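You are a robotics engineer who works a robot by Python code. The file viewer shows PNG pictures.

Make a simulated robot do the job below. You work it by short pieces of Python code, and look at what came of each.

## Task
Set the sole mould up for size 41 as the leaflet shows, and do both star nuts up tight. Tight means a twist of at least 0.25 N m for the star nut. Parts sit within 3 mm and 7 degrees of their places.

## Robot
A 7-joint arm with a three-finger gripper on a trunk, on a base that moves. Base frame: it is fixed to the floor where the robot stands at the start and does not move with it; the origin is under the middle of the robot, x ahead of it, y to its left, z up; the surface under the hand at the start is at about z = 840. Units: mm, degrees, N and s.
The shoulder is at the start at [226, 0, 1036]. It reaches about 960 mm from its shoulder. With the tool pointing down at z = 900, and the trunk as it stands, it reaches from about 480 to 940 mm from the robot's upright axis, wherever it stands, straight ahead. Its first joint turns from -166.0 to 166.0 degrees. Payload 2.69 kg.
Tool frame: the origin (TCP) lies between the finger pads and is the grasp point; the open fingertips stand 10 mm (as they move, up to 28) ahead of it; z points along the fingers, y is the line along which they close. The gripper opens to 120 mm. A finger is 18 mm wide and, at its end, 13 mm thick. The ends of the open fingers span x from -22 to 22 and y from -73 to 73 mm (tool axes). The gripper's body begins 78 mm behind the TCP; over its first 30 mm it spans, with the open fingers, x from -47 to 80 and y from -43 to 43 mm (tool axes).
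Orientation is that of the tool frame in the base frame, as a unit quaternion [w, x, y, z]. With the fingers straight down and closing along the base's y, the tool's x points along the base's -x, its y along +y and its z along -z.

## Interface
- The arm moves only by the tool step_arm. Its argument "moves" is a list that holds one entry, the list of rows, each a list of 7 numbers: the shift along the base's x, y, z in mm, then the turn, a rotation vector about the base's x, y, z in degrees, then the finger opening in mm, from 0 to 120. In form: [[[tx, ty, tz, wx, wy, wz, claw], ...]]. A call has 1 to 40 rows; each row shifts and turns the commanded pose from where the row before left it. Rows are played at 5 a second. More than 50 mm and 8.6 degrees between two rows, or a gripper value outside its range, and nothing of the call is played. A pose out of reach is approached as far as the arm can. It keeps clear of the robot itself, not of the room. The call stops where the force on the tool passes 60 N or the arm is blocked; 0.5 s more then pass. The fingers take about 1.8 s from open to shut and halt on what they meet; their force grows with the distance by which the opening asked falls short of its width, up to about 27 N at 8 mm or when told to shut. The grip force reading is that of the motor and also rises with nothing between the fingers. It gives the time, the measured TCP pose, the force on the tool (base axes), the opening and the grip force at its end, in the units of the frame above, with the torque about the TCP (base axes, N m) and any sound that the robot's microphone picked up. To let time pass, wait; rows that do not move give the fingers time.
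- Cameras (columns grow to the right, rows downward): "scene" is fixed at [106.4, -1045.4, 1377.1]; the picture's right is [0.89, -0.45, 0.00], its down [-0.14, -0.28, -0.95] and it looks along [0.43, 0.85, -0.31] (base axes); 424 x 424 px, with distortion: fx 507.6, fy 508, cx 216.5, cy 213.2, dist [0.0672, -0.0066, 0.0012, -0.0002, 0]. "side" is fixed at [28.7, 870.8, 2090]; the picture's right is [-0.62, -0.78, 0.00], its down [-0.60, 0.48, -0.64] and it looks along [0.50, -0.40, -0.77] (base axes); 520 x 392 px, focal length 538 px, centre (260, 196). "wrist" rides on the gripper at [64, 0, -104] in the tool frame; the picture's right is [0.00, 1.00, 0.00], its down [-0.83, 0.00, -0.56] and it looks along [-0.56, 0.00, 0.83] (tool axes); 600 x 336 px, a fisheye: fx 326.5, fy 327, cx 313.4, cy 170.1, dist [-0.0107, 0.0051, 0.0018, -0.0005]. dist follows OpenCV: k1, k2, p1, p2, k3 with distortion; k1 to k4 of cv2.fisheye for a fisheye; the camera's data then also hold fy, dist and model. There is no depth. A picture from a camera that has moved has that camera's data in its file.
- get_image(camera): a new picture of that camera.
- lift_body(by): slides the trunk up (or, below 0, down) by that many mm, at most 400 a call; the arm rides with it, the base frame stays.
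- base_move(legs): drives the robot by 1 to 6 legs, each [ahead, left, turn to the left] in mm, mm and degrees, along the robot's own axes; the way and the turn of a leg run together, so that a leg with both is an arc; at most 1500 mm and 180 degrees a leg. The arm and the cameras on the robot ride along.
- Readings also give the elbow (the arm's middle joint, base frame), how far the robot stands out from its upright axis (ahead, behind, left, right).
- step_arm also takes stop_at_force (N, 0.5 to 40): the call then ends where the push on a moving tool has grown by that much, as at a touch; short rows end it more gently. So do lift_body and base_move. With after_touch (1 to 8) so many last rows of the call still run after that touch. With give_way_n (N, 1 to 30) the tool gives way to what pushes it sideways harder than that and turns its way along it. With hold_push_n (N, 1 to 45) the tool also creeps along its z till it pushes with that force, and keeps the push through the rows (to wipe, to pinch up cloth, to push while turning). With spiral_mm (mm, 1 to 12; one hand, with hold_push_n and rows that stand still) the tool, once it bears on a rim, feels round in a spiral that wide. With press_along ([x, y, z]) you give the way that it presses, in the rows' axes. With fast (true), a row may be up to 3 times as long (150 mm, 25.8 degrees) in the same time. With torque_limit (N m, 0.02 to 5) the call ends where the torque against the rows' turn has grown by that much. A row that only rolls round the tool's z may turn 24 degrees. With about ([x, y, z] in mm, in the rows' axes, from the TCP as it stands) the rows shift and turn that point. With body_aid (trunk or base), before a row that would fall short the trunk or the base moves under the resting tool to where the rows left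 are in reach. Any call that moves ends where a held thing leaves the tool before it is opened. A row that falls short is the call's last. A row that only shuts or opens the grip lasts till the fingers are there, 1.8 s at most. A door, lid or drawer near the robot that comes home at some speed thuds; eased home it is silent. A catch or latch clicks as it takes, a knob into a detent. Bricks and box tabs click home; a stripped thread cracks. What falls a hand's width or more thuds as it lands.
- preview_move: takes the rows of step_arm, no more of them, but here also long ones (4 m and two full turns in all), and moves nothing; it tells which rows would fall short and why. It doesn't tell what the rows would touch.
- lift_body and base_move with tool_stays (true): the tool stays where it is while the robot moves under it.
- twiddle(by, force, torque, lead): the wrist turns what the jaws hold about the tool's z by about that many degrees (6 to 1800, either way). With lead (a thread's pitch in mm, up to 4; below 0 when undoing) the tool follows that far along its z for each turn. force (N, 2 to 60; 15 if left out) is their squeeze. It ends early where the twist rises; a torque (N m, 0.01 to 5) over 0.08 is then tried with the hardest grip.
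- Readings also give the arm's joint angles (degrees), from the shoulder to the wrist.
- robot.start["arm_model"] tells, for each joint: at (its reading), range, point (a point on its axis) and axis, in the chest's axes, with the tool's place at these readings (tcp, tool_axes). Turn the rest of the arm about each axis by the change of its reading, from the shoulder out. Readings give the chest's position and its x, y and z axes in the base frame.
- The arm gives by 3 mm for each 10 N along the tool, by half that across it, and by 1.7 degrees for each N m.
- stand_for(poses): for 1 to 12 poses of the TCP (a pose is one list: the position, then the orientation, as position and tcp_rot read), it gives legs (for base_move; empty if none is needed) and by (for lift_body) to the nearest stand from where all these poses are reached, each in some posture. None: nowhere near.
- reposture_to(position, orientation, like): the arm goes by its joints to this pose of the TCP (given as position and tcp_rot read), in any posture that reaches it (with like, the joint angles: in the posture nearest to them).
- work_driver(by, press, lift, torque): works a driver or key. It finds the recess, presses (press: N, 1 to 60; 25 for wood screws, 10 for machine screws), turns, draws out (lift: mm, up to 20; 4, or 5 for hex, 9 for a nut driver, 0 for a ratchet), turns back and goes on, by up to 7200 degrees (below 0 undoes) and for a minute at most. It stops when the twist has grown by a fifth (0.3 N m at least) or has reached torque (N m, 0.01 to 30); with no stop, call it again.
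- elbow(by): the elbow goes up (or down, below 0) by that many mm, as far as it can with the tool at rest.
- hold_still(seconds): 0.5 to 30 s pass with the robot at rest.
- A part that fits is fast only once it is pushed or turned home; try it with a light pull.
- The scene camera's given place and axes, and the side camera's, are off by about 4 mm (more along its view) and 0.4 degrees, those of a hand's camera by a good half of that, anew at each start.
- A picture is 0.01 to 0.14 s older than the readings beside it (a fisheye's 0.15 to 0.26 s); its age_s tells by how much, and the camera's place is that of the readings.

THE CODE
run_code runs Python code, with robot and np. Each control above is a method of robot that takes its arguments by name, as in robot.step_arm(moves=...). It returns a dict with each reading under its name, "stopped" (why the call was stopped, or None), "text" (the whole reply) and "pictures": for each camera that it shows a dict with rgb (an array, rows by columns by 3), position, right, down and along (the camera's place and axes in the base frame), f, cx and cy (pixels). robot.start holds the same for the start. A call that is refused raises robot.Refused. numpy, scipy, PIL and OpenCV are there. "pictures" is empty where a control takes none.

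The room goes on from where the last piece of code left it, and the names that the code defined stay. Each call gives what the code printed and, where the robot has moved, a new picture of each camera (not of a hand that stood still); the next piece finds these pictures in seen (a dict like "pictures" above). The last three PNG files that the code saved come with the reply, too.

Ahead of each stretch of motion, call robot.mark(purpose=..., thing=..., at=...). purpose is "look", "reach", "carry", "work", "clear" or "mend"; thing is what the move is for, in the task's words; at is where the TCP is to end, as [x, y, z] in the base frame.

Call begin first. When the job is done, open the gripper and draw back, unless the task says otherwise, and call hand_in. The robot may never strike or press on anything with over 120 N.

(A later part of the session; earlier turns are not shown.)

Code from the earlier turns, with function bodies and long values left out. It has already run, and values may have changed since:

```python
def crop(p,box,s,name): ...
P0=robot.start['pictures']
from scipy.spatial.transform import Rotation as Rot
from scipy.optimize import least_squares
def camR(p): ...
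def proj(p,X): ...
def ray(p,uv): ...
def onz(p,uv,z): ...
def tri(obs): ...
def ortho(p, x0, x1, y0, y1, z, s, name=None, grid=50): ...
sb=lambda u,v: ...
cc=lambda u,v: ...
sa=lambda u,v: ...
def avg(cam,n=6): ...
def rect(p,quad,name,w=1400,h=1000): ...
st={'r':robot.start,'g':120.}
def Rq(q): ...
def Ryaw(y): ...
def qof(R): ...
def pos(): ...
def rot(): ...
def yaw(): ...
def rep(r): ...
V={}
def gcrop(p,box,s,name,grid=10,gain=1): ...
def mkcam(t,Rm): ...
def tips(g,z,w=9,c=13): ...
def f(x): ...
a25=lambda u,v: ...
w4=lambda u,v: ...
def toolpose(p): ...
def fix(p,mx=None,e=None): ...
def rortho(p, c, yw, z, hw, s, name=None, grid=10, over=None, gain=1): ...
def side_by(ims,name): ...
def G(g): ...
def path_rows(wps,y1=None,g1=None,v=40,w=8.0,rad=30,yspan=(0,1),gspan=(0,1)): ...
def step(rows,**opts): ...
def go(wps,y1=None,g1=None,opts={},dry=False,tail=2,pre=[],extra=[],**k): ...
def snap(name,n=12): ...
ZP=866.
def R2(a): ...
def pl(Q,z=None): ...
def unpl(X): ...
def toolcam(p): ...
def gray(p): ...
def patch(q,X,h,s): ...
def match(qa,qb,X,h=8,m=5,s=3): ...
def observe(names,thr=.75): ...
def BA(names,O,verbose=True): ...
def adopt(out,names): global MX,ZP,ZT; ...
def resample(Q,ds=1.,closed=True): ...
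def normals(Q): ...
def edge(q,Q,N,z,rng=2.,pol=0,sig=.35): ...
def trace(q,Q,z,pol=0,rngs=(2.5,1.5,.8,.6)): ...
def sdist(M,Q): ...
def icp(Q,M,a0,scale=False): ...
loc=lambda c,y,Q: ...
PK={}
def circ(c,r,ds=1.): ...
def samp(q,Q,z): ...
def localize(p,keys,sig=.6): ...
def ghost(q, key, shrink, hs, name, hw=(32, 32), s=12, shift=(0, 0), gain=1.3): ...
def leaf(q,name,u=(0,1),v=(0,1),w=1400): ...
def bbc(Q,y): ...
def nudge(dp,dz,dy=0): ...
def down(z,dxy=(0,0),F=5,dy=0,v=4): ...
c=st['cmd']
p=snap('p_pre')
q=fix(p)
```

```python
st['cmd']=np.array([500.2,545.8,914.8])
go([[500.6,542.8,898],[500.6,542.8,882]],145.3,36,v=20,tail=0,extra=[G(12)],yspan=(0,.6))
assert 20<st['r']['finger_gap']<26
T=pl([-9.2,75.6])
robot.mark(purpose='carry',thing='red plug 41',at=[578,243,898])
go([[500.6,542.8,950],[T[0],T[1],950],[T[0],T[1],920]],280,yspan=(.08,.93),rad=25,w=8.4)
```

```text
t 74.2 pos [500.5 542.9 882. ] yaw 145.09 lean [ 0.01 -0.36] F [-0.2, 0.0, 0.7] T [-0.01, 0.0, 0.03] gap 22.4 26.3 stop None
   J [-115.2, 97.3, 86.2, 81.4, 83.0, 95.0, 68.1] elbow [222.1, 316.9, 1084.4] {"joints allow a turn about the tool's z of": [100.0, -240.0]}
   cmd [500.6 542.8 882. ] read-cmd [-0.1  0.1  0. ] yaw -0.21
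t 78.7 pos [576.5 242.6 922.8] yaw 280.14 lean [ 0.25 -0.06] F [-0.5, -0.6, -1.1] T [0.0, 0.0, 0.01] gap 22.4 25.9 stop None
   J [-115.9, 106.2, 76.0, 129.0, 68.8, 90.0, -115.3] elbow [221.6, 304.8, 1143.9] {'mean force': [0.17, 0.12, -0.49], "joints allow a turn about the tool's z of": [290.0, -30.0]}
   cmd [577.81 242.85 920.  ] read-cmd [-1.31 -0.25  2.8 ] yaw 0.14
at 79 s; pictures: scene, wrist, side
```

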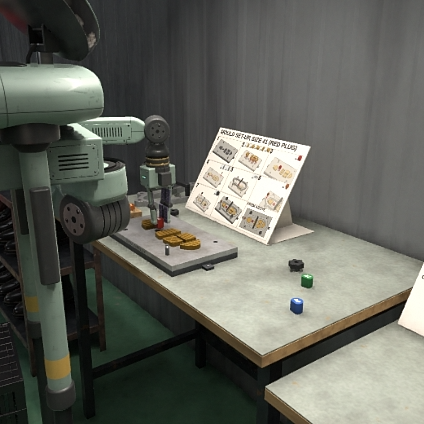

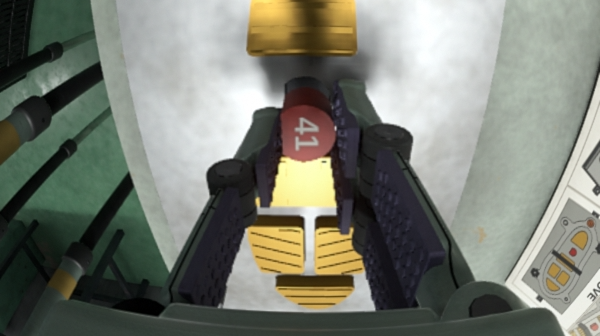

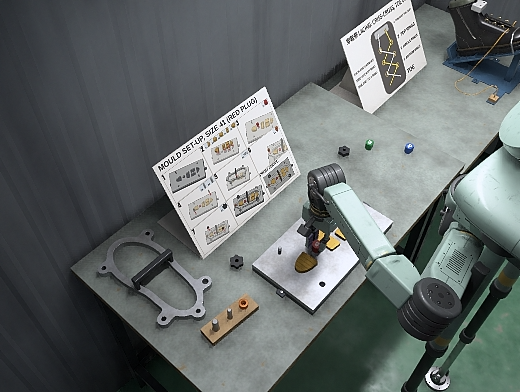

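```python
p=snap('p_hover')
YP=(-1,0,1)  # yellow inside, grey outside
qa,qb=fix(V['h_done']),fix(V['m_hover3'])
for z in (9,10,11,12):
    print(z,[unpl(trace(k,PK['B'],ZP+z,YP,rngs=(1.5,.8,.6)).mean(0)) for k in (qa,qb,fix(V['f1_done']))])
# plate rim
for n in ('toe_way','toe_hover','f1_hover','f1_done','m_hover3','h_hover','h_done'):
    q=fix(V[n]); o=[]
    for a,b,nn in (((95.5,-145),(95.5,205),(1,0)),((-111,-145),(-111,205),(-1,0)),((-105,-151),(90,-151),(0,-1)),((-105,215),(90,215),(0,1))):
        U=np.linspace(a,b,70); Q=pl(U)[:,:2]; N=np.tile(R2(10)@nn,(70,1)); off,w=edge(q,Q,N,ZP,5,0); ok=w>8
        o.append((int(ok.sum()),np.round(np.percentile(off[ok],[25,50,75]),1).tolist() if ok.sum()>5 else None))
    print(n,o)
rortho(fix(p),pl([-10,30]),10,ZP,(130,190),4,'a.png',over=[(Q,(255,0,0)) for Q in PK.values()],grid=50)
```

```text
cam-implied TCP - cmd [0.15 0.57 2.44] lean [ 0.17 -0.01]
9 [array([-30.03, -28.  ]), array([-29.18, -26.57]), array([-29.38, -26.17])]
10 [array([-29.6 , -27.18]), array([-29.5 , -26.16]), array([-29.61, -26.23])]
11 [array([-29.16, -26.37]), array([-29.8 , -25.75]), array([-29.85, -26.28])]
12 [array([-28.74, -25.55]), array([-30.09, -25.37]), array([-30.09, -26.34])]
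toe_way [(7, [-3.2, -2.1, -1.2]), (0, None), (53, [-2.3, -0.9, -0.6]), (0, None)]
toe_hover [(18, [-1.8, -1.4, -0.5]), (0, None), (47, [-0.7, -0.5, 2.5]), (0, None)]
f1_hover [(13, [-1.1, -0.8, 1.5]), (0, None), (50, [-0.7, -0.5, -0.4]), (0, None)]
f1_done [(27, [-1.0, -0.9, -0.8]), (0, None), (57, [-0.9, -0.5, -0.2]), (4, None)]
m_hover3 [(20, [-1.9, -1.4, -1.1]), (0, None), (33, [-0.4, -0.3, -0.2]), (12, [4.8, 4.9, 4.9])]
h_hover [(0, None), (12, [-2.7, -0.3, 0.7]), (0, None), (38, [4.4, 4.6, 4.8])]
h_done [(0, None), (18, [-0.5, -0.3, -0.2]), (0, None), (47, [1.5, 4.5, 4.5])]
at 79 s; pictures: a.png
```

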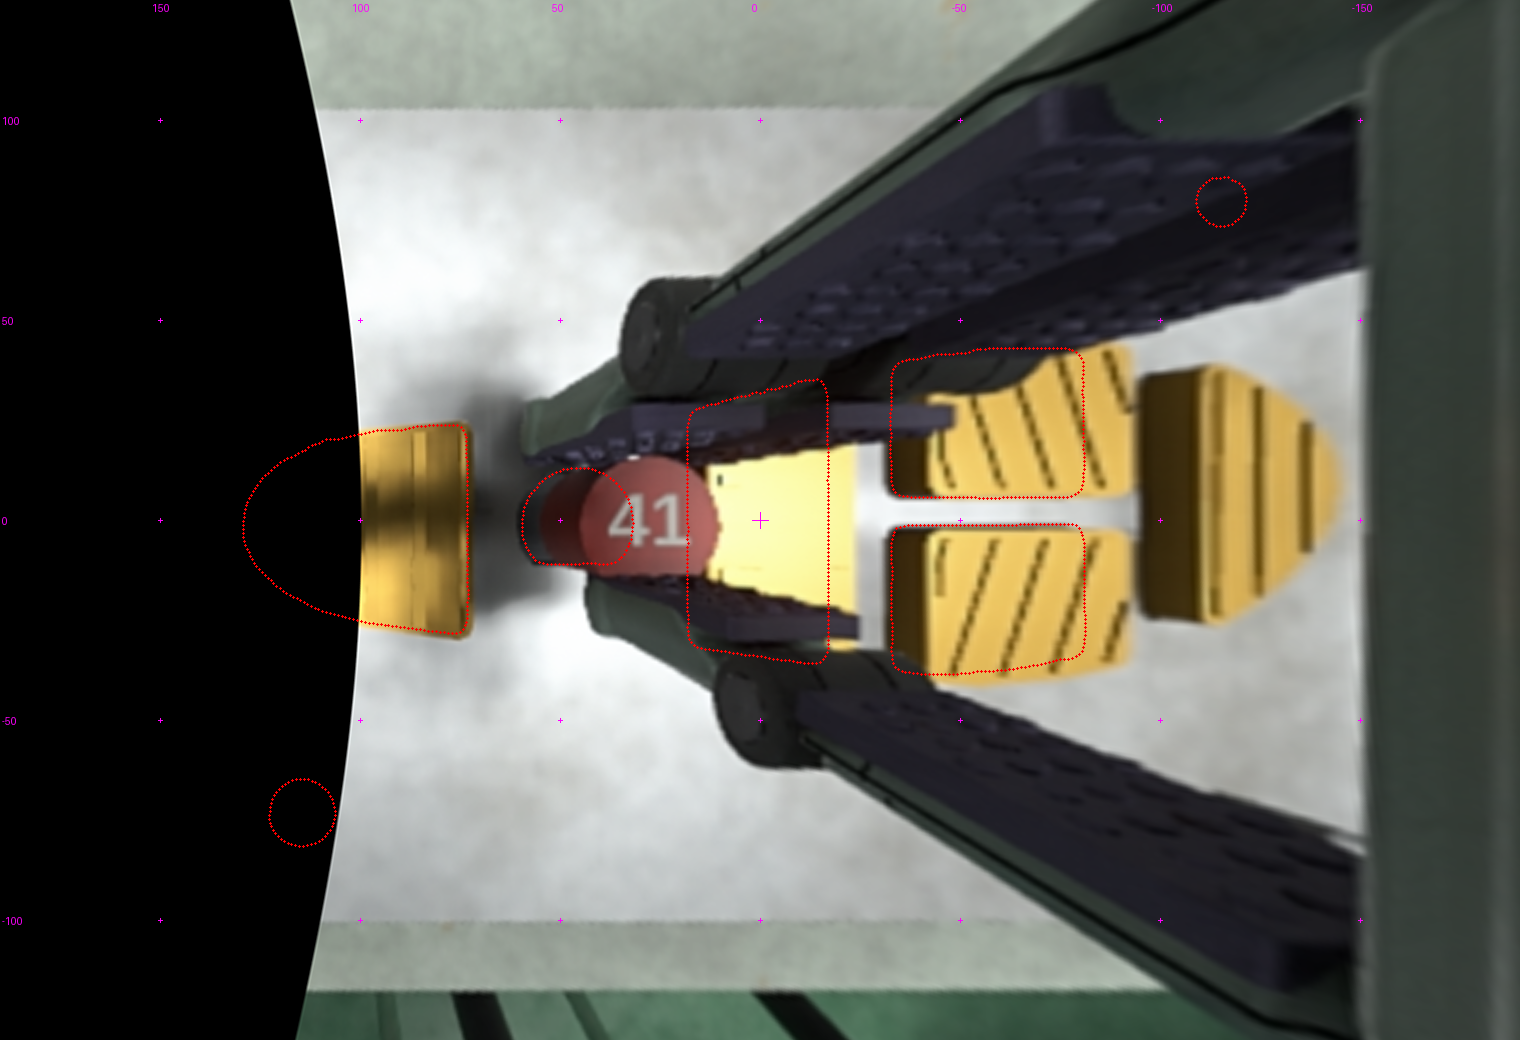

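```python
ZI=ZP+11.2
RIM=[(pl(np.linspace(a,b,n))[:,:2],np.tile(R2(10)@nn,(n,1))) for a,b,nn,n in (((94.4,-145),(94.4,213),(1,0),120),((-111,-145),(-111,213),(-1,0),120),((-105,-150.5),(90,-150.5),(0,-1),65),((-105,219.6),(90,219.6),(0,1),65))]
def localize2(p,holes=('HR','HL'),ins='ABMH',rim=True,sig=.6):
    e=np.zeros(6)
    for rng in (3,1.5,1.):
        q=fix(p,None,e); A=[]
        def add(Q,N,z,pol,test,s=.35):
            off,w=edge(q,Q,N,z,rng,pol,s); E=Q+off[:,None]*N; o=samp(q,E+1.8*N,z); i=samp(q,E-1.3*N,z)
            face=((q['position'][:2]-Q)*N).sum(1)/(q['position'][2]-z)
            ok=test(w,o,i,face)
            if ok.any(): A.append(np.c_[Q[ok],N[ok],E[ok],np.full(ok.sum(),z)])
        grey=lambda o:(o.min(1)>85)&(np.ptp(o,axis=1)<22)
        for k in holes: add(PK[k],normals(PK[k]),ZP,1,lambda w,o,i,f:(w>12)&grey(o)&(np.ptp(i,axis=1)<14)&(i.mean(1)<.7*o.mean(1)))
        for k in ins:
            N=normals(PK[k])
            add(PK[k]-.4*N,N,ZI,YP,lambda w,o,i,f:(w>20)&(i[:,0]-i[:,2]>50)&((grey(o)&(f<0))|((f>.25)&(o[:,0]-o[:,2]>12))))
            add(PK[k],N,ZP,1,lambda w,o,i,f:(w>15)&grey(o)&(f>.25)&(i[:,0]-i[:,2]>10)&(i.mean(1)<.6*o.mean(1)))
        if rim:
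            for Q,N in RIM: add(Q,N,ZP,(-.2,.8,-1.),lambda w,o,i,f:(w>4)&(f<0)&grey(i)&(o.min(1)>70)&(o[:,1]-o[:,2]>i[:,1]-i[:,2]+3),.5)
        A=np.vstack(A); uv=proj(q,A[:,4:7])
        def F(e):
            q=fix(p,None,e); d=((onz(q,uv,A[:,6])[:,:2]-A[:,:2])*A[:,2:4]).sum(1)
            d=np.sign(d)*.3*np.sqrt(np.log1p((d/.3)**2))
            return np.r_[d/sig,e[:3]/.7,e[3:]/.15,(q['T']-p['tcp'])/.7,(Rot.from_matrix(q['Rt'])*p['R'].inv()).as_rotvec(degrees=True)/.18]
        s=least_squares(F,e); e=s.x
    p['e']=e; q=fix(p); p['used']=A[:,4:7]
    M=q['Rt']@np.diag([-1.,1,-1]); q['yaw']=np.degrees(np.arctan2(M[1,0],M[0,0])); q['M']=M
    print('localize n',len(A),'rms %.2f'%(np.sqrt((s.fun[:-12]**2).mean())*sig),'e',e,'T',q['T'],'T-cmd',q['T']-p['cmd'],'yaw %.2f'%q['yaw'],'lean',np.degrees(q['Rt'][:2,2]))
    return q
q=localize2(p,('P',))
rortho(q,pl([-10,30]),10,ZP,(120,150),4,'a.png',over=[(p['used'],(0,255,0))],grid=50)
ghost(q,'P',.4,(-20,-44.5,ZP-q['T'][2]),'b.png',hw=(24,18),s=15,gain=1.7)
```

```text
localize n 398 rms 0.22 e [ 0.21 -0.69  1.69  0.09 -0.12  0.07] T [578.18 242.73 924.13] T-cmd [ 0.36 -0.12  4.13] yaw -79.78 lean [0.29 0.08]
at 79 s; pictures: a.png, b.png
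```

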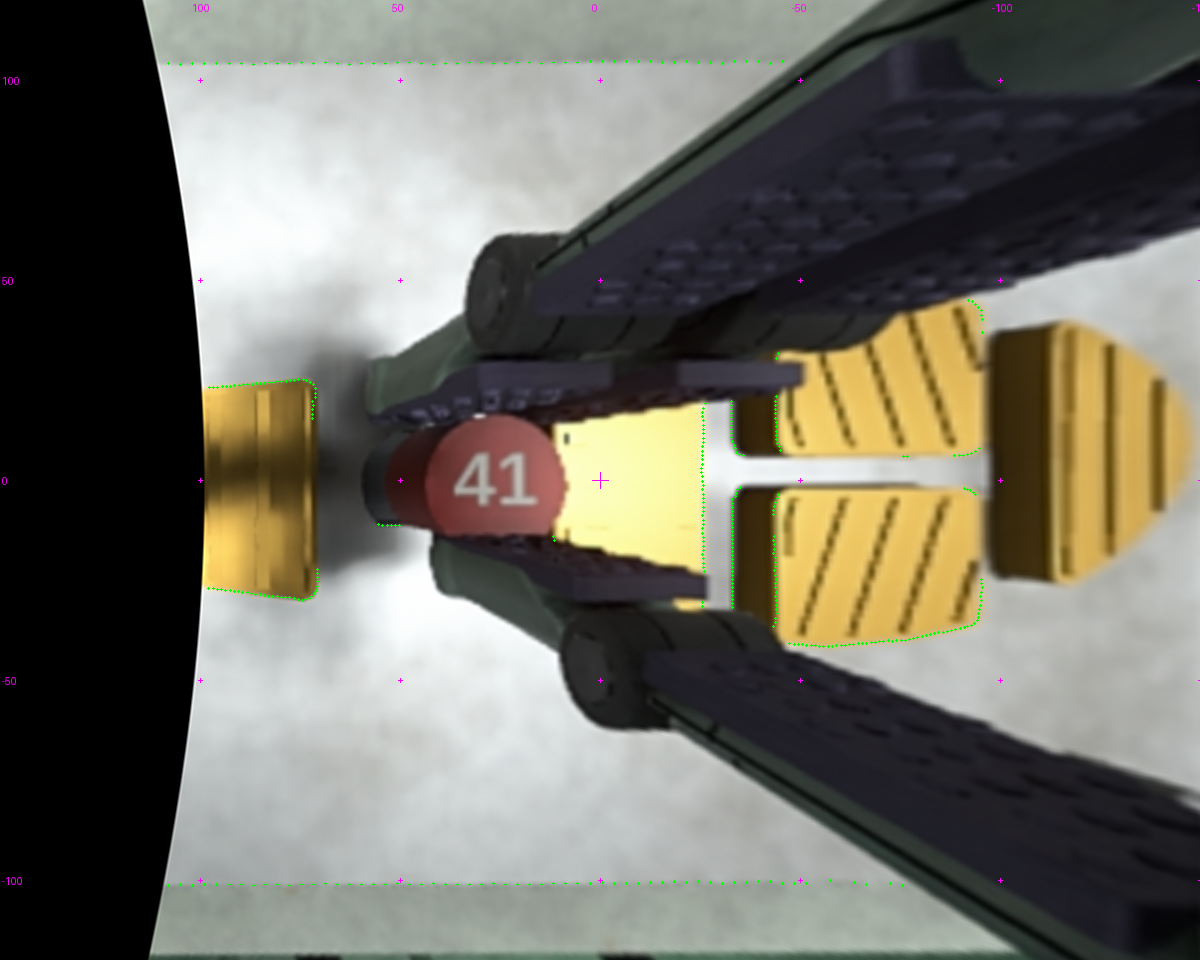

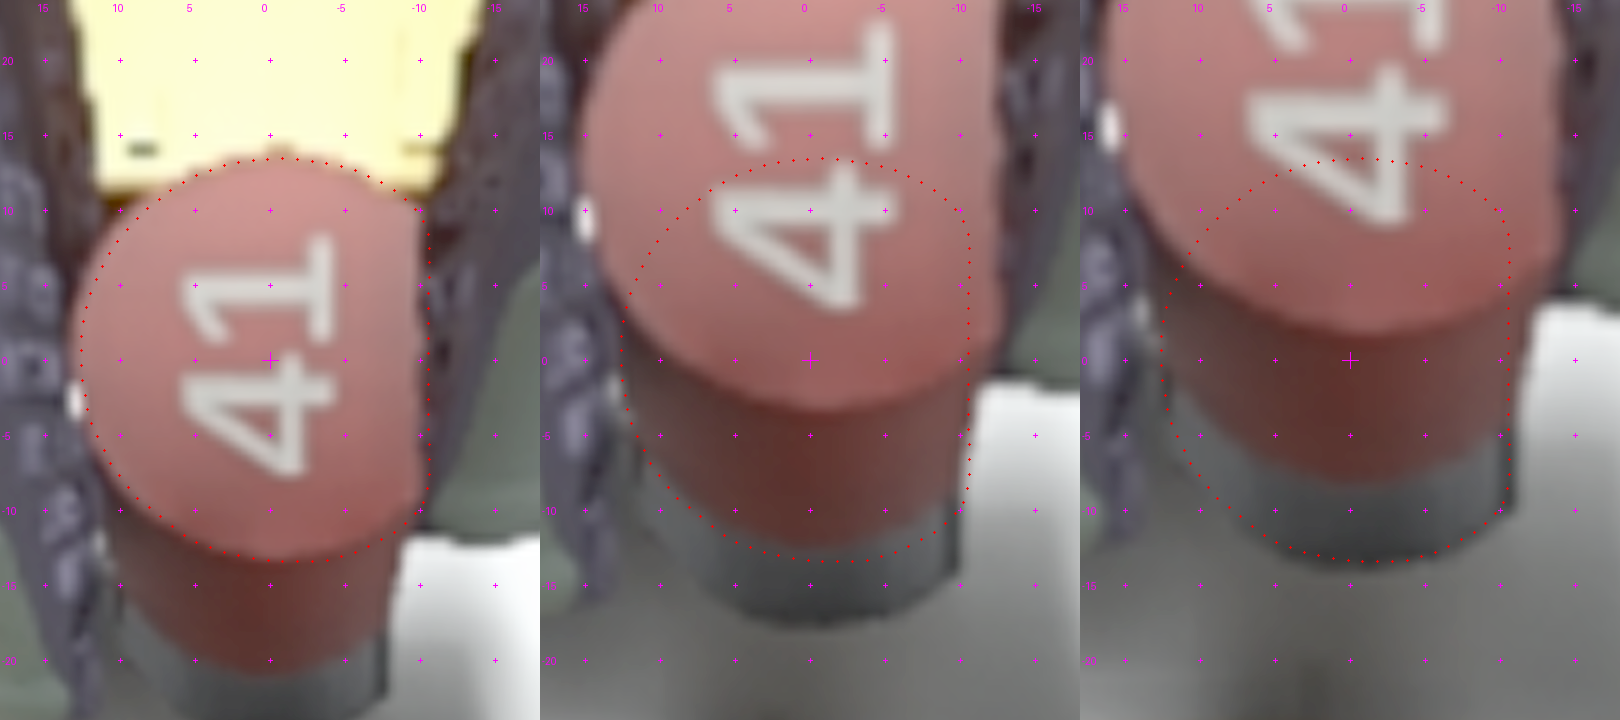

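```python
st['cmd'][2]+=3.2
down(896,R2(10)@[-.55,.45],F=12,dy=-.2)
```

```text
t 80.6 pos [578.4 243.6 898.9] yaw 279.65 lean [ 0.41 -0.05] F [0.3, -4.4, 8.1] T [-0.08, 0.01, 0.02] gap 22.4 26.8 stop None
   J [-115.7, 104.7, 79.6, 130.3, 72.1, 87.9, -115.1] elbow [222.4, 309.3, 1134.2] {"joints allow a turn about the tool's z of": [290.0, -50.0]}
   cmd [577.19 243.2  896.  ] read-cmd [1.21 0.4  2.9 ] yaw -0.15
at 81 s; pictures: scene, wrist, side
```

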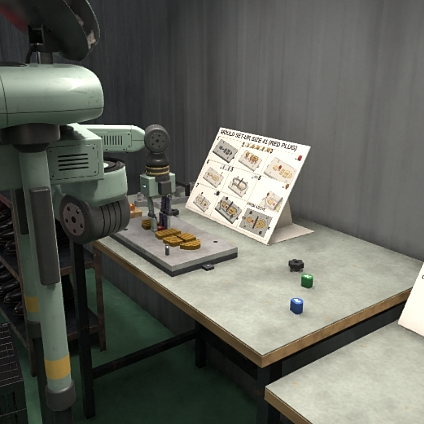

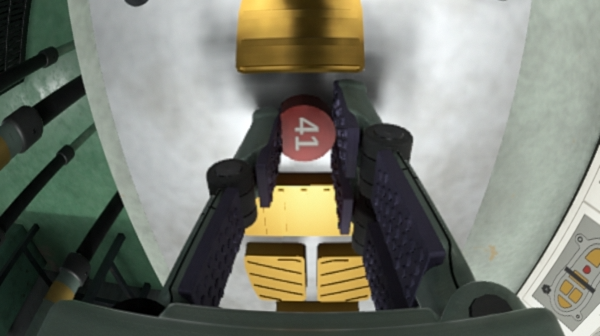

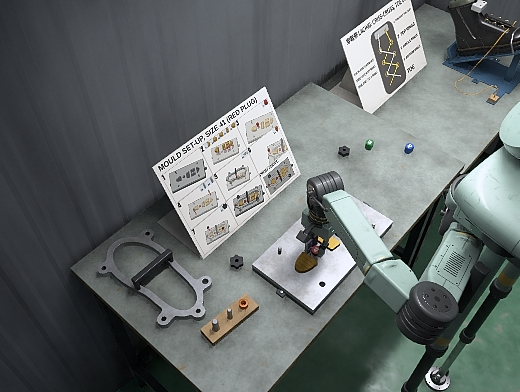

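```python
qq=fix(V['p_pre']); S0=P0['side']
for z in (890,895,900): print(z,onz(qq,a25(367,161),z))
for z in (850,855,860): print(z,onz(qq,a25(444,110),z))
robot.mark(purpose='clear',thing='red plug 41',at=[578,243,945])
step([[0,-.5,2,0,0,0,34],G(34)])
c=st['cmd']
robot.mark(purpose='reach',thing='thick pin',at=[567,582,905])
go([[c[0],c[1],962],[567.5,582,962],[567.5,582,945]],275,38,yspan=(.12,.85),gspan=(.2,.7),rad=25)
p=snap('k_pre'); q=fix(p)
crop(p,(0,0,600,336),2.5,'b.png')
rortho(q,(567.5,582),275,895,(30,25),14,'a.png',grid=5)
```

```text
890 [568.1  584.25 890.  ]
895 [567.45 581.28 895.  ]
900 [566.79 578.31 900.  ]
850 [568.98 584.87 850.  ]
855 [568.45 582.59 855.  ]
860 [567.92 580.3  860.  ]
t 81.3 pos [579.1 243.4 898.6] yaw 279.65 lean [ 0.41 -0.05] F [1.3, 0.0, 2.3] T [0.03, 0.02, -0.01] gap 33.7 0.0 stop None
   J [-115.6, 104.7, 79.5, 130.2, 72.2, 87.9, -115.1] elbow [218.8, 306.5, 1132.5] {"joints allow a turn about the tool's z of": [290.0, -40.0]}
   cmd [577.19 242.7  898.  ] read-cmd [1.91 0.7  0.6 ] yaw -0.15
t 84.5 pos [567.7 582.1 945.9] yaw 274.78 lean [0.48 0.18] F [-0.2, -0.5, 0.3] T [0.01, 0.0, 0.01] gap 38.3 0.1 stop None
   J [-100.4, 102.4, 85.8, 60.5, 80.9, 99.1, -56.0] elbow [309.5, 331.7, 1114.4] {'mean force': [0.19, -0.2, 0.09], "joints allow a turn about the tool's z of": [220.0, -110.0]}
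   cmd [567.5 582.  945. ] read-cmd [0.2 0.1 0.9] yaw -0.22
   cam-implied TCP - cmd [ 0.61 -1.4   1.54] lean [0.44 0.01]
at 85 s; pictures: scene, wrist, side, b.png, a.png
```

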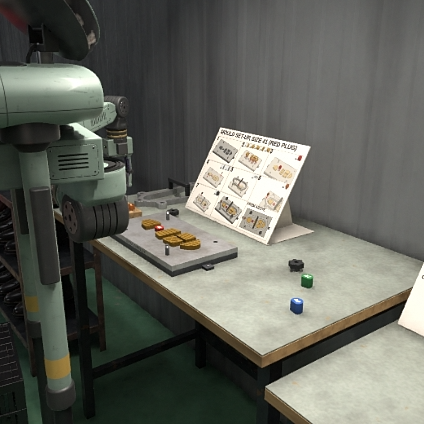

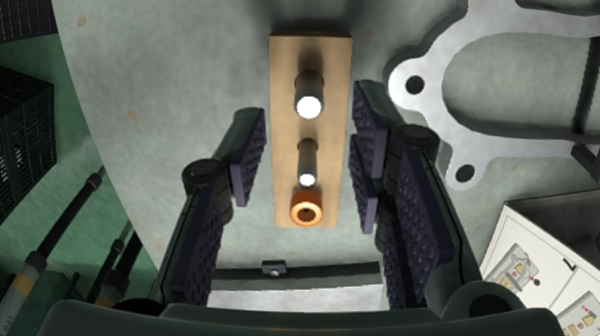

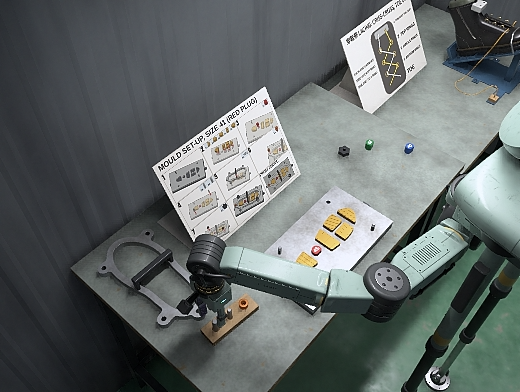

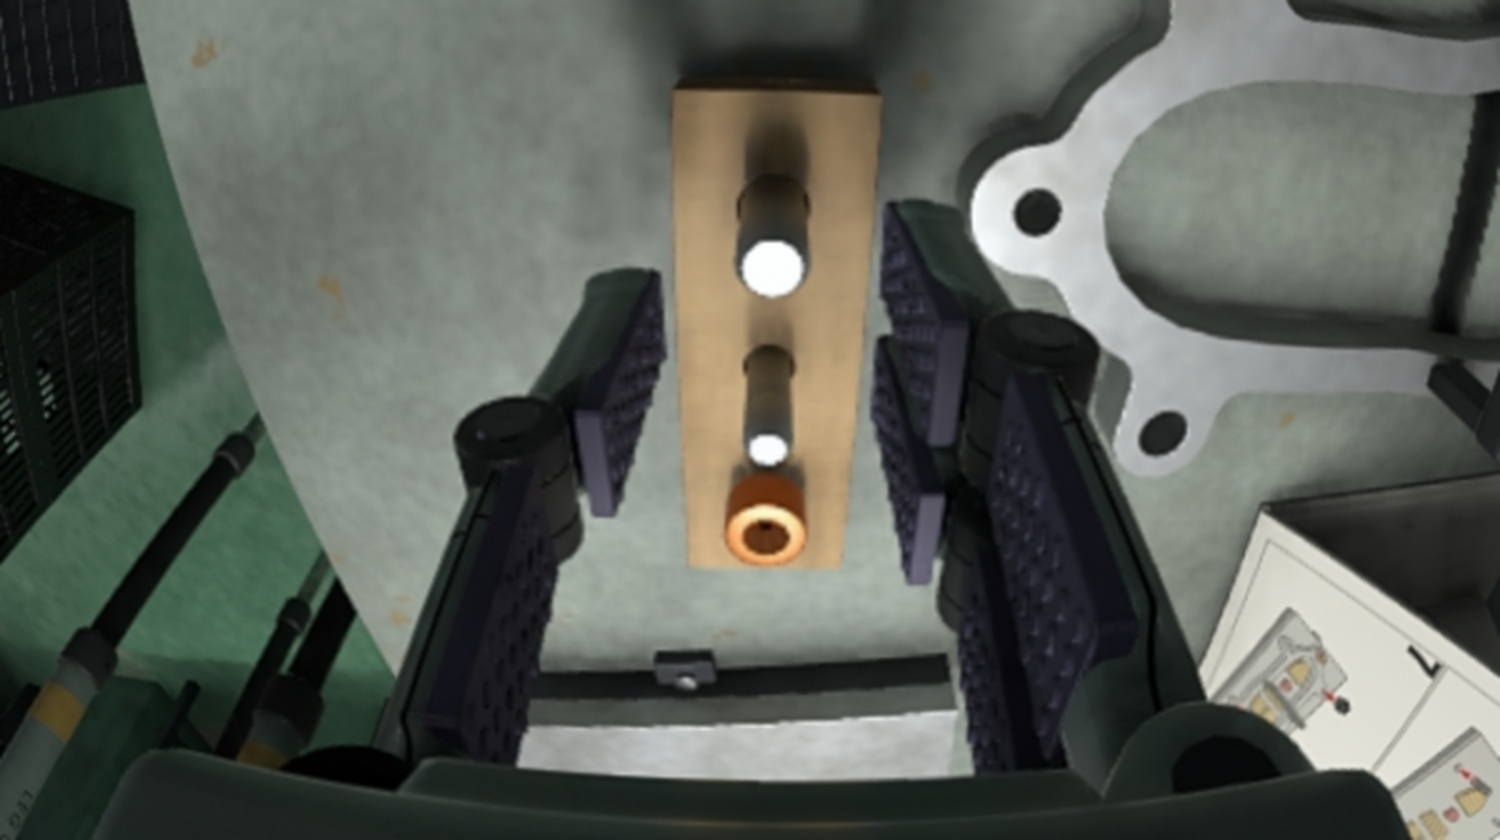

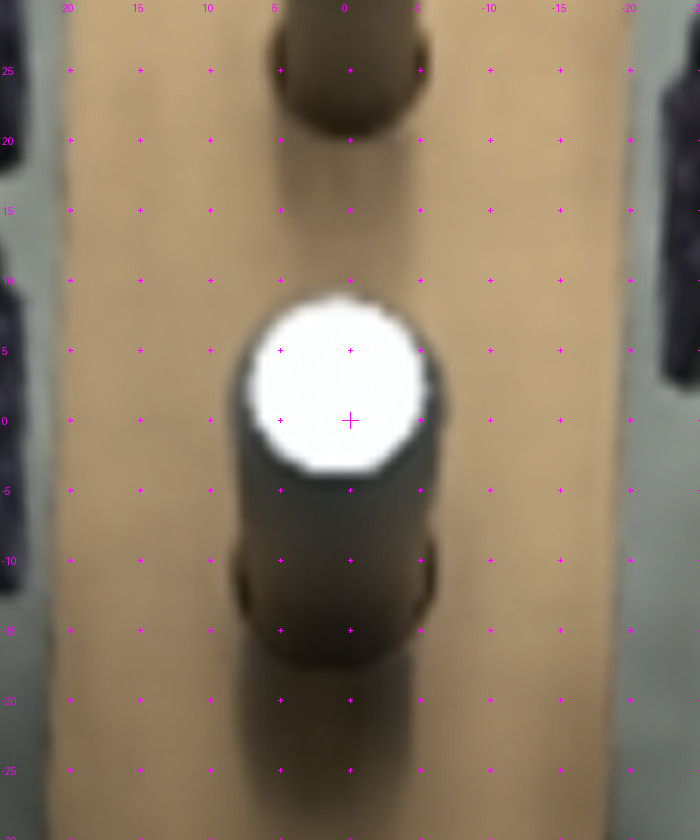

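```python
def fuse(p):
    T,Rt=toolpose(p); p['e']=np.r_[(p['tcp']-T)*.5,(p['R']*Rot.from_matrix(Rt).inv()).as_rotvec(degrees=True)*.4]; return fix(p)
q=fuse(p); qq=fuse(V['p_pre']); qd=fix(V['h_done'])
print('thick top',tri([(q,a25(772,268)),(qq,a25(367,161))]))
print('thick base',tri([(q,a25(773,206)),(qq,a25(444,110))]))
print('block corner',tri([(q,a25(673,90)),(qq,a25(440,277))]),tri([(q,a25(881,95)),(qq,a25(295,130))]))
print('stain',tri([(q,a25(204,52)),(qq,a25(774,616))]),tri([(q,a25(922,79)),(qq,a25(299,76))]))
print('bush top',tri([(q,a25(765,535)),(qd,proj(qd,[570.5,504,864]))]))
print('thin base',tri([(q,a25(768,366)),(qd,proj(qd,[572.3,531,864]))]))
print('frame hole',tri([(q,a25(1037,212)),(qq,a25(22,69))]))
print(q['T'])
rortho(q,(700,600),0,858,(120,120),5,'a.png',grid=20)
rortho(qq,(700,600),0,858,(120,120),5,'b.png',grid=20)
```

```text
thick top (array([567.8 , 580.93, 895.01]), [array([-0.9, -0.2]), array([-0.6, -0.8])])
thick base (array([568.17, 581.6 , 856.53]), [array([0., 0.]), array([0., 0.])])
block corner (array([541.58, 609.33, 856.82]), [array([-0.9, -0.1]), array([-0.6, -0.8])]) (array([590.64, 612.44, 857.11]), [array([-0.6, -0.2]), array([-0.4, -0.5])])
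stain (array([392.48, 621.89, 835.33]), [array([-0.2,  0.1]), array([-0.1, -0.1])]) (array([604.05, 614.63, 836.69]), [array([0.1, 0. ]), array([0.1, 0.1])])
bush top (array([573.68, 492.52, 875.93]), [array([ 0.3, -0. ]), array([0. , 0.3])])
thin base (array([570.65, 537.14, 858.37]), [array([ 0.1, -0. ]), array([0. , 0.1])])
frame hole (array([617.41, 604.73, 920.21]), [array([10.9,  6.1]), array([8.1, 8.8])])
[567.91 581.35 946.22]
at 85 s; pictures: a.png, b.png
```

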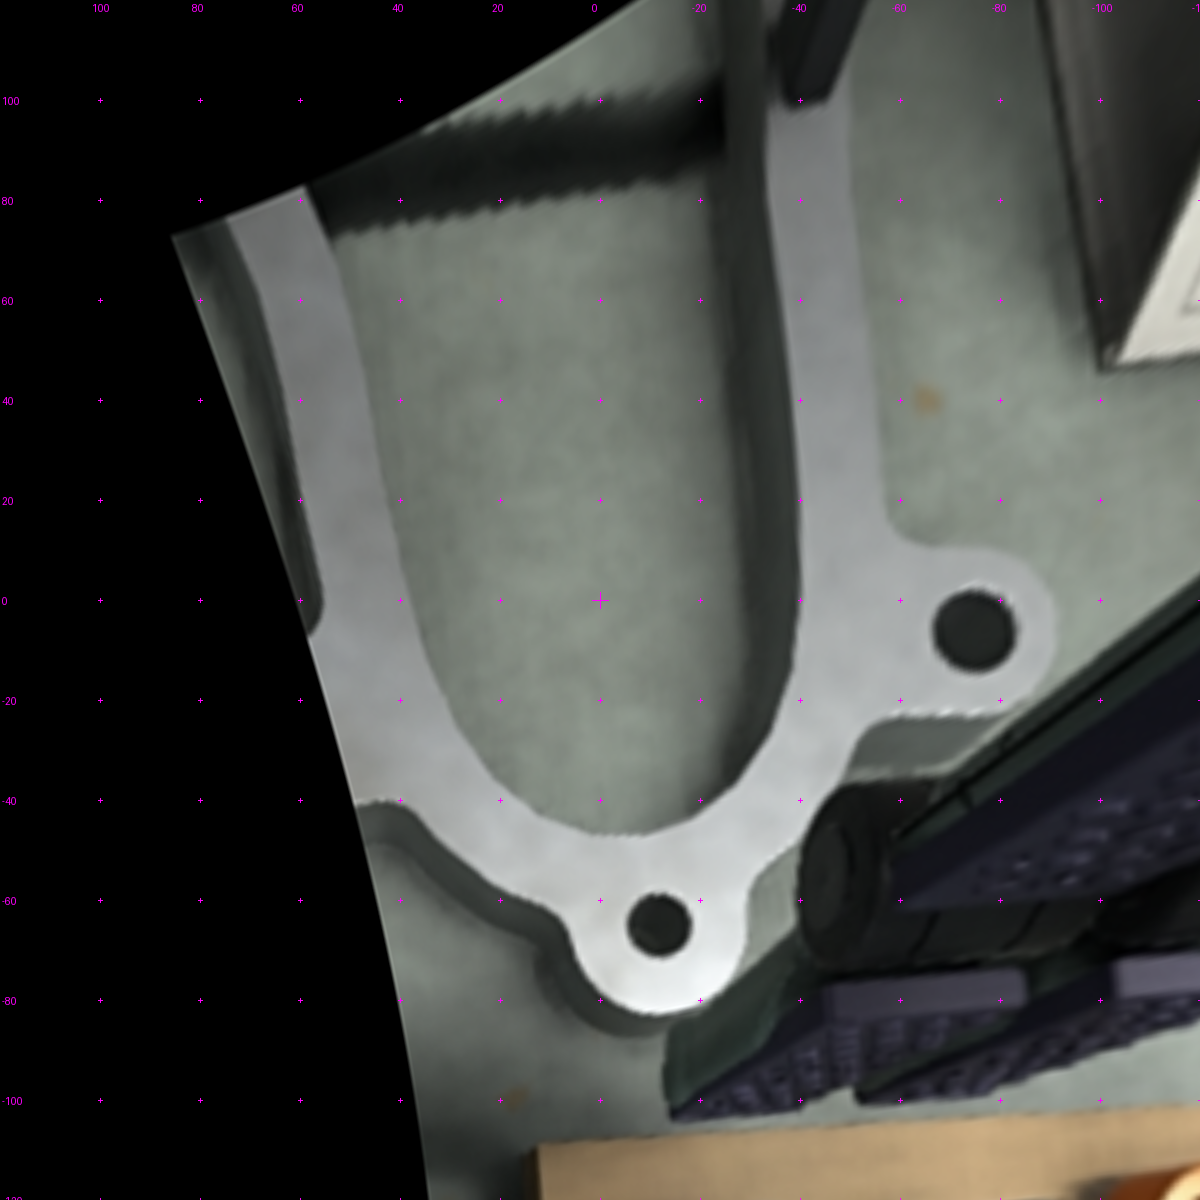

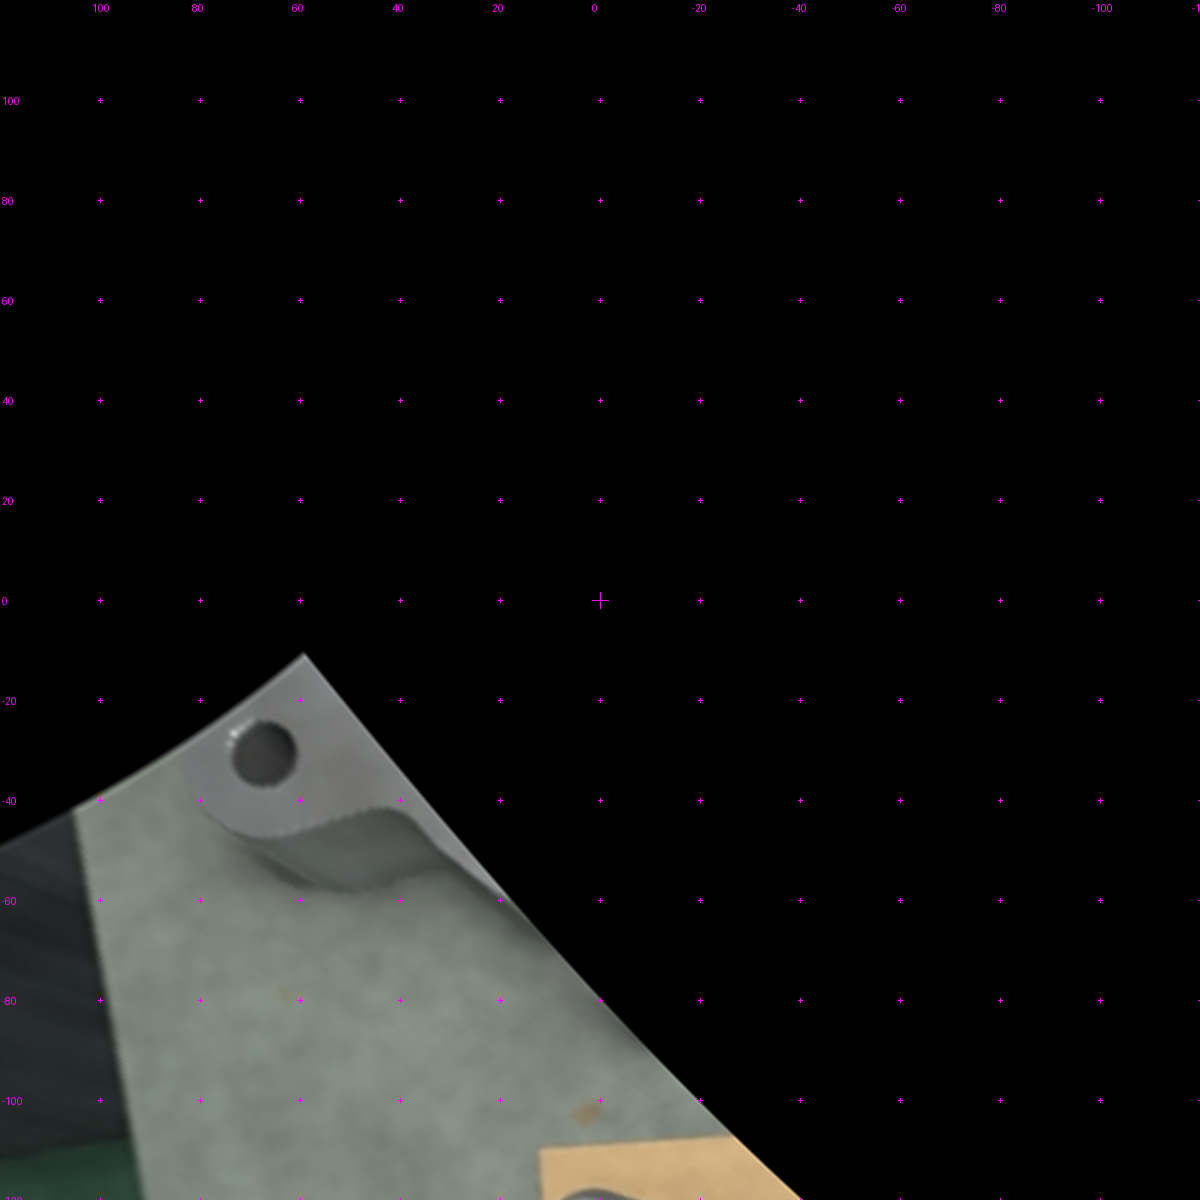

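```python
st['cmd']=q['T'].copy()
go([[567.9,581.2,904.5]],275,30,v=20,tail=0,extra=[G(0)])
assert 12<st['r']['finger_gap']<18
T=PK['HL'].mean(0)
robot.mark(purpose='carry',thing='thick pin',at=[493,298,915])
go([[567.9,581.2,978],[T[0],T[1],972],[T[0],T[1],942]],280,yspan=(.25,.85),rad=25,v=32)
p=snap('k_hover'); q=localize2(p,('HL','HR'))
ghost(q,'HL',.4,(-10,-60,ZP-q['T'][2]),'b.png',hw=(30,14),s=14,gain=1.7)
rortho(q,pl([-30,80]),10,ZP,(120,150),4,'a.png',over=[(p['used'],(0,255,0))],grid=50)
```

```text
t 86.5 pos [566.8 582.6 902.7] yaw 274.78 lean [0.48 0.18] F [-1.3, 0.3, 0.1] T [-0.03, 0.02, 0.0] gap 15.8 24.9 stop None
   J [-101.5, 99.1, 87.7, 63.1, 82.6, 95.7, -57.0] elbow [303.3, 336.1, 1095.9] {"joints allow a turn about the tool's z of": [230.0, -110.0]}
   cmd [567.9 581.2 904.5] read-cmd [-1.1  1.4 -1.8] yaw -0.22
NOT MOVED 14 would fall short: row 11, 12, 13 (row 11: the arm would meet the robot's body; short by 31.0 mm and 1.0 degrees; another posture of the arm reaches the last pose; with body_aid the robot looks for a place from which the rows are in reach)
   cam-implied TCP - cmd [-0.79  1.85  0.95] lean [0.43 0.09]
Traceback (most recent call last):
  File "code49", line 8, in <module>
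    p=snap('k_hover'); q=localize2(p,('HL','HR'))
                         ~~~~~~~~~^^^^^^^^^^^^^^^
  File "code45", line 21, in localize2
    A=np.vstack(A); uv=proj(q,A[:,4:7])
ValueError: need at least one array to concatenate
at 87 s; pictures: scene, wrist, side
```

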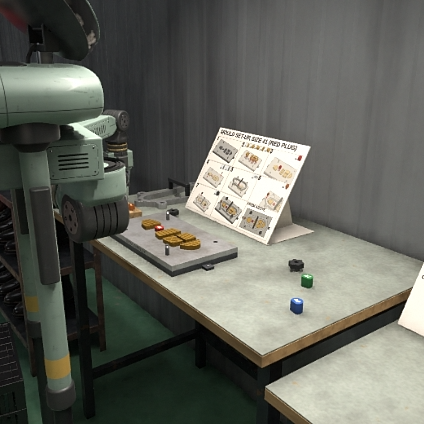

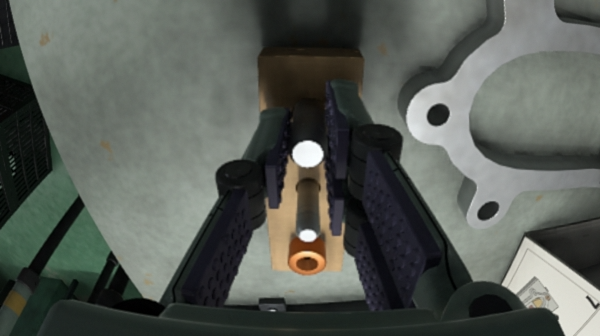

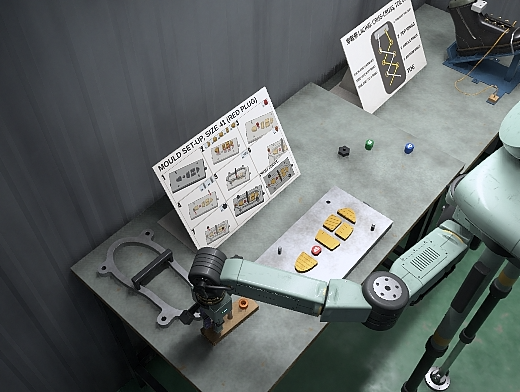

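```python
del V['k_hover']
r=go([[567.9,581.2,978],[525,420,975]],280,yspan=(.4,1),rad=25,v=32,tail=0)
assert r and not r['stopped']
rep(robot.base_move(legs=[[-5,130,45]],tool_stays=True)); print(st['r']['robot x, y, heading'],st['r']['chest position'],st['r']['chest axes'],st['r']['stands out'])
```

```text
t 89.3 pos [522.4 419.4 974.2] yaw 279.90 lean [0.63 0.22] F [-1.0, 0.9, -1.0] T [-0.01, 0.01, 0.02] gap 15.8 27.0 stop None
   J [-119.8, 99.9, 71.9, 102.7, 75.8, 104.6, -86.1] elbow [191.9, 301.6, 1106.3] {"joints allow a turn about the tool's z of": [260.0, 0.0]}
   cmd [525. 420. 975.] read-cmd [-2.6 -0.6 -0.8] yaw -0.10
t 96.1 pos [528.3 413.4 975.4] yaw 278.92 lean [ 0.25 -0.06] F [-0.4, 0.6, -0.1] T [-0.03, -0.03, 0.01] gap 15.8 26.7 stop None
   J [-55.9, 117.8, 72.0, 126.8, 57.5, 86.5, -129.1] elbow [200.2, 568.2, 1213.3] 
[59.3, 96.1, 44.4] [151.8, 185.6, 1035.8] [[0.7158, 0.6983, -0.0001], [-0.6983, 0.7158, 0.0], [0.0, 0.0001, 1.0]] [615.0, 306.0, 310.0, 306.0]
at 96 s; pictures: scene, wrist, side
```

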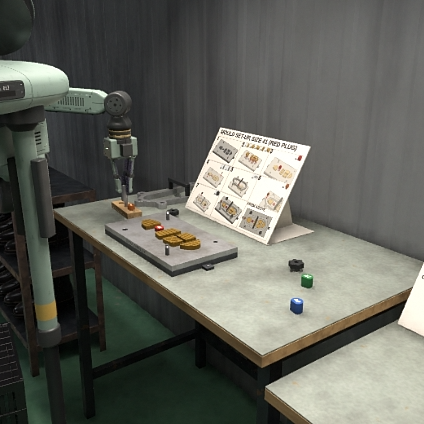

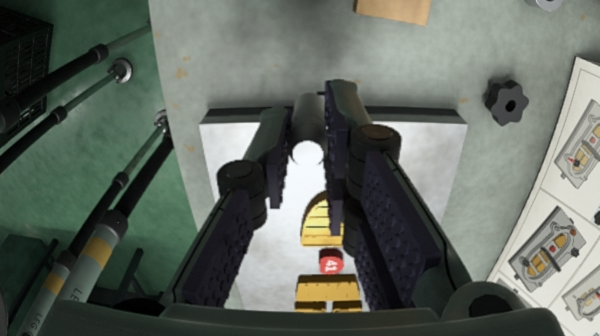

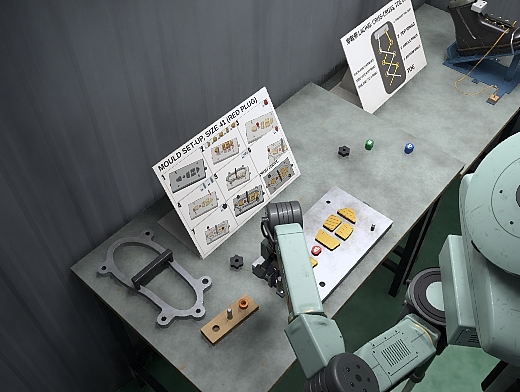

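```python
st['cmd']=pos(); st['yaw']=yaw()
T=PK['HL'].mean(0)
r=go([[T[0],T[1],968],[T[0],T[1],942]],270,rad=25,v=32); assert r
p=snap('k_hover'); q=localize2(p,('HL','HR'))
ghost(q,'HL',.4,(-9,-58,ZP-q['T'][2]),'b.png',hw=(30,14),s=14,gain=1.7)
rortho(q,pl([-30,80]),10,ZP,(120,150),4,'a.png',over=[(p['used'],(0,255,0))],grid=50)
```

```text
t 97.9 pos [492.4 297.3 942.9] yaw 269.76 lean [0.08 0.08] F [0.2, 0.9, -1.0] T [0.02, -0.01, -0.02] gap 15.8 26.7 stop None
   J [-42.9, 110.6, 66.8, 141.0, 59.6, 87.6, -147.2] elbow [272.7, 585.5, 1173.4] {'mean force': [-0.01, -0.27, -1.14], "joints allow a turn about the tool's z of": [330.0, -30.0]}
   cmd [492.9  297.78 942.  ] read-cmd [-0.5  -0.48  0.9 ] yaw -0.24
   cam-implied TCP - cmd [-1.01  0.04  1.92] lean [0.03 0.07]
localize n 472 rms 0.23 e [-0.46  1.55 -0.41  0.01 -0.04  0.02] T [491.43 299.38 943.51] T-cmd [-1.47  1.59  1.51] yaw -90.21 lean [0.06 0.08]
at 98 s; pictures: scene, wrist, side, b.png, a.png
```

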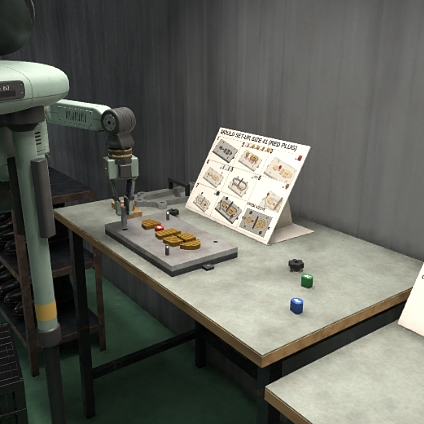

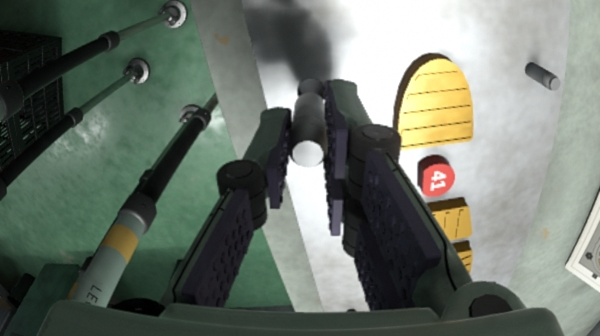

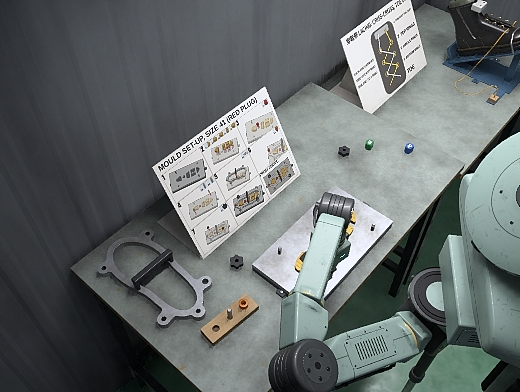

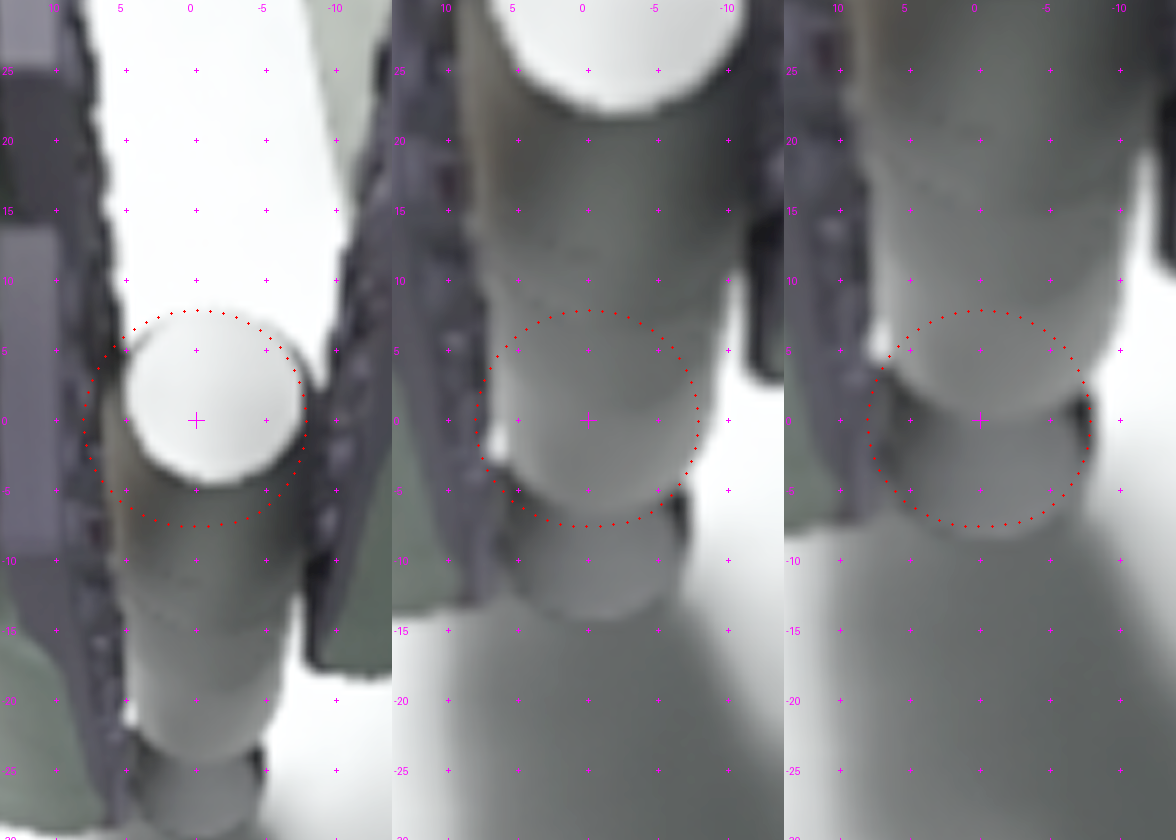

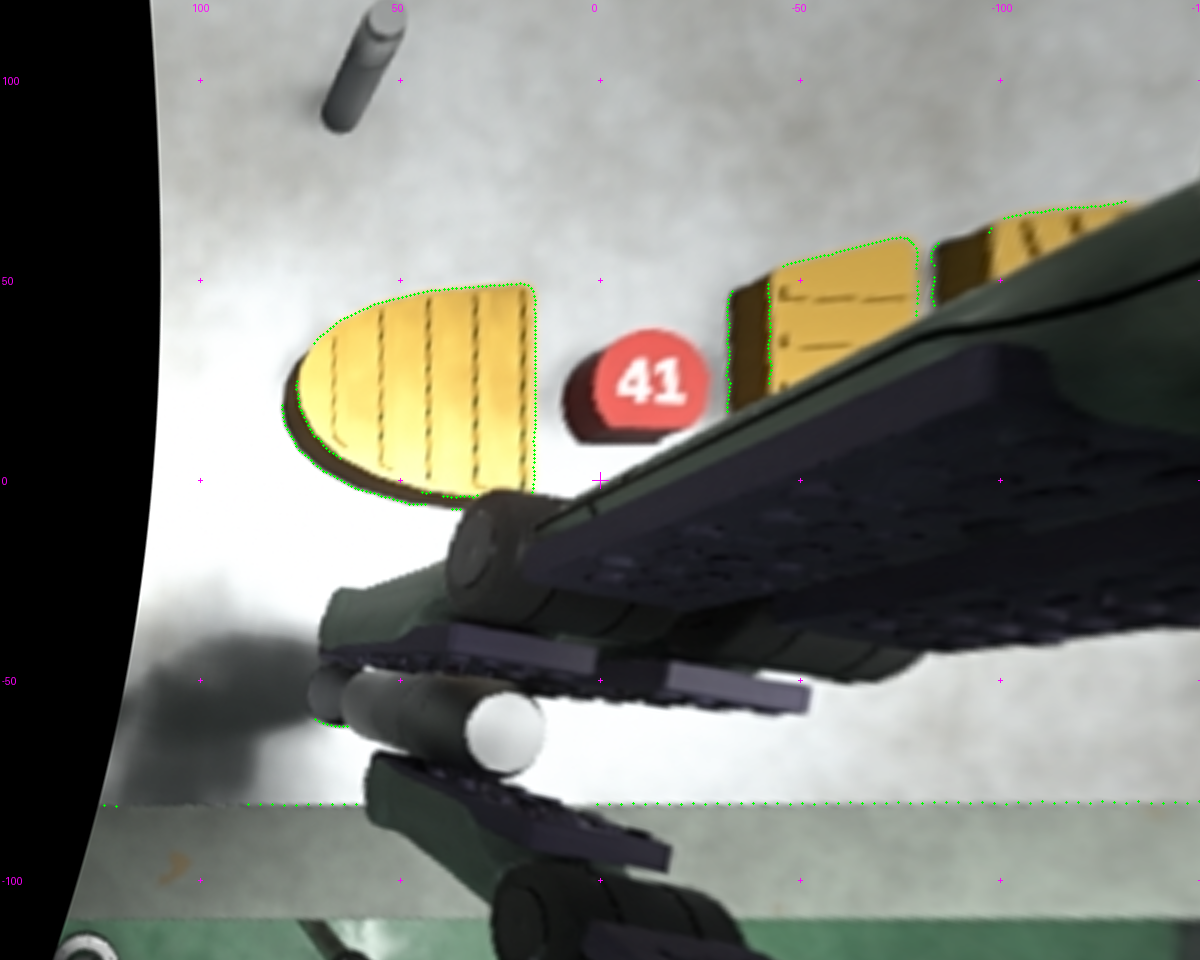

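```python
st['cmd'][2]+=1.3
down(911,(1.2,1.35),F=12)
```

```text
t 100.1 pos [493.6 299.4 912.2] yaw 269.84 lean [0.24 0.08] F [-0.4, -0.8, 6.6] T [0.05, -0.02, 0.02] gap 15.8 26.2 stop None
   J [-42.3, 109.1, 72.0, 143.0, 64.6, 85.1, -148.2] elbow [276.4, 588.4, 1162.7] {"joints allow a turn about the tool's z of": [330.0, -30.0]}
   cmd [494.1  299.13 911.  ] read-cmd [-0.5   0.27  1.2 ] yaw -0.16
at 100 s; pictures: scene, wrist, side
```

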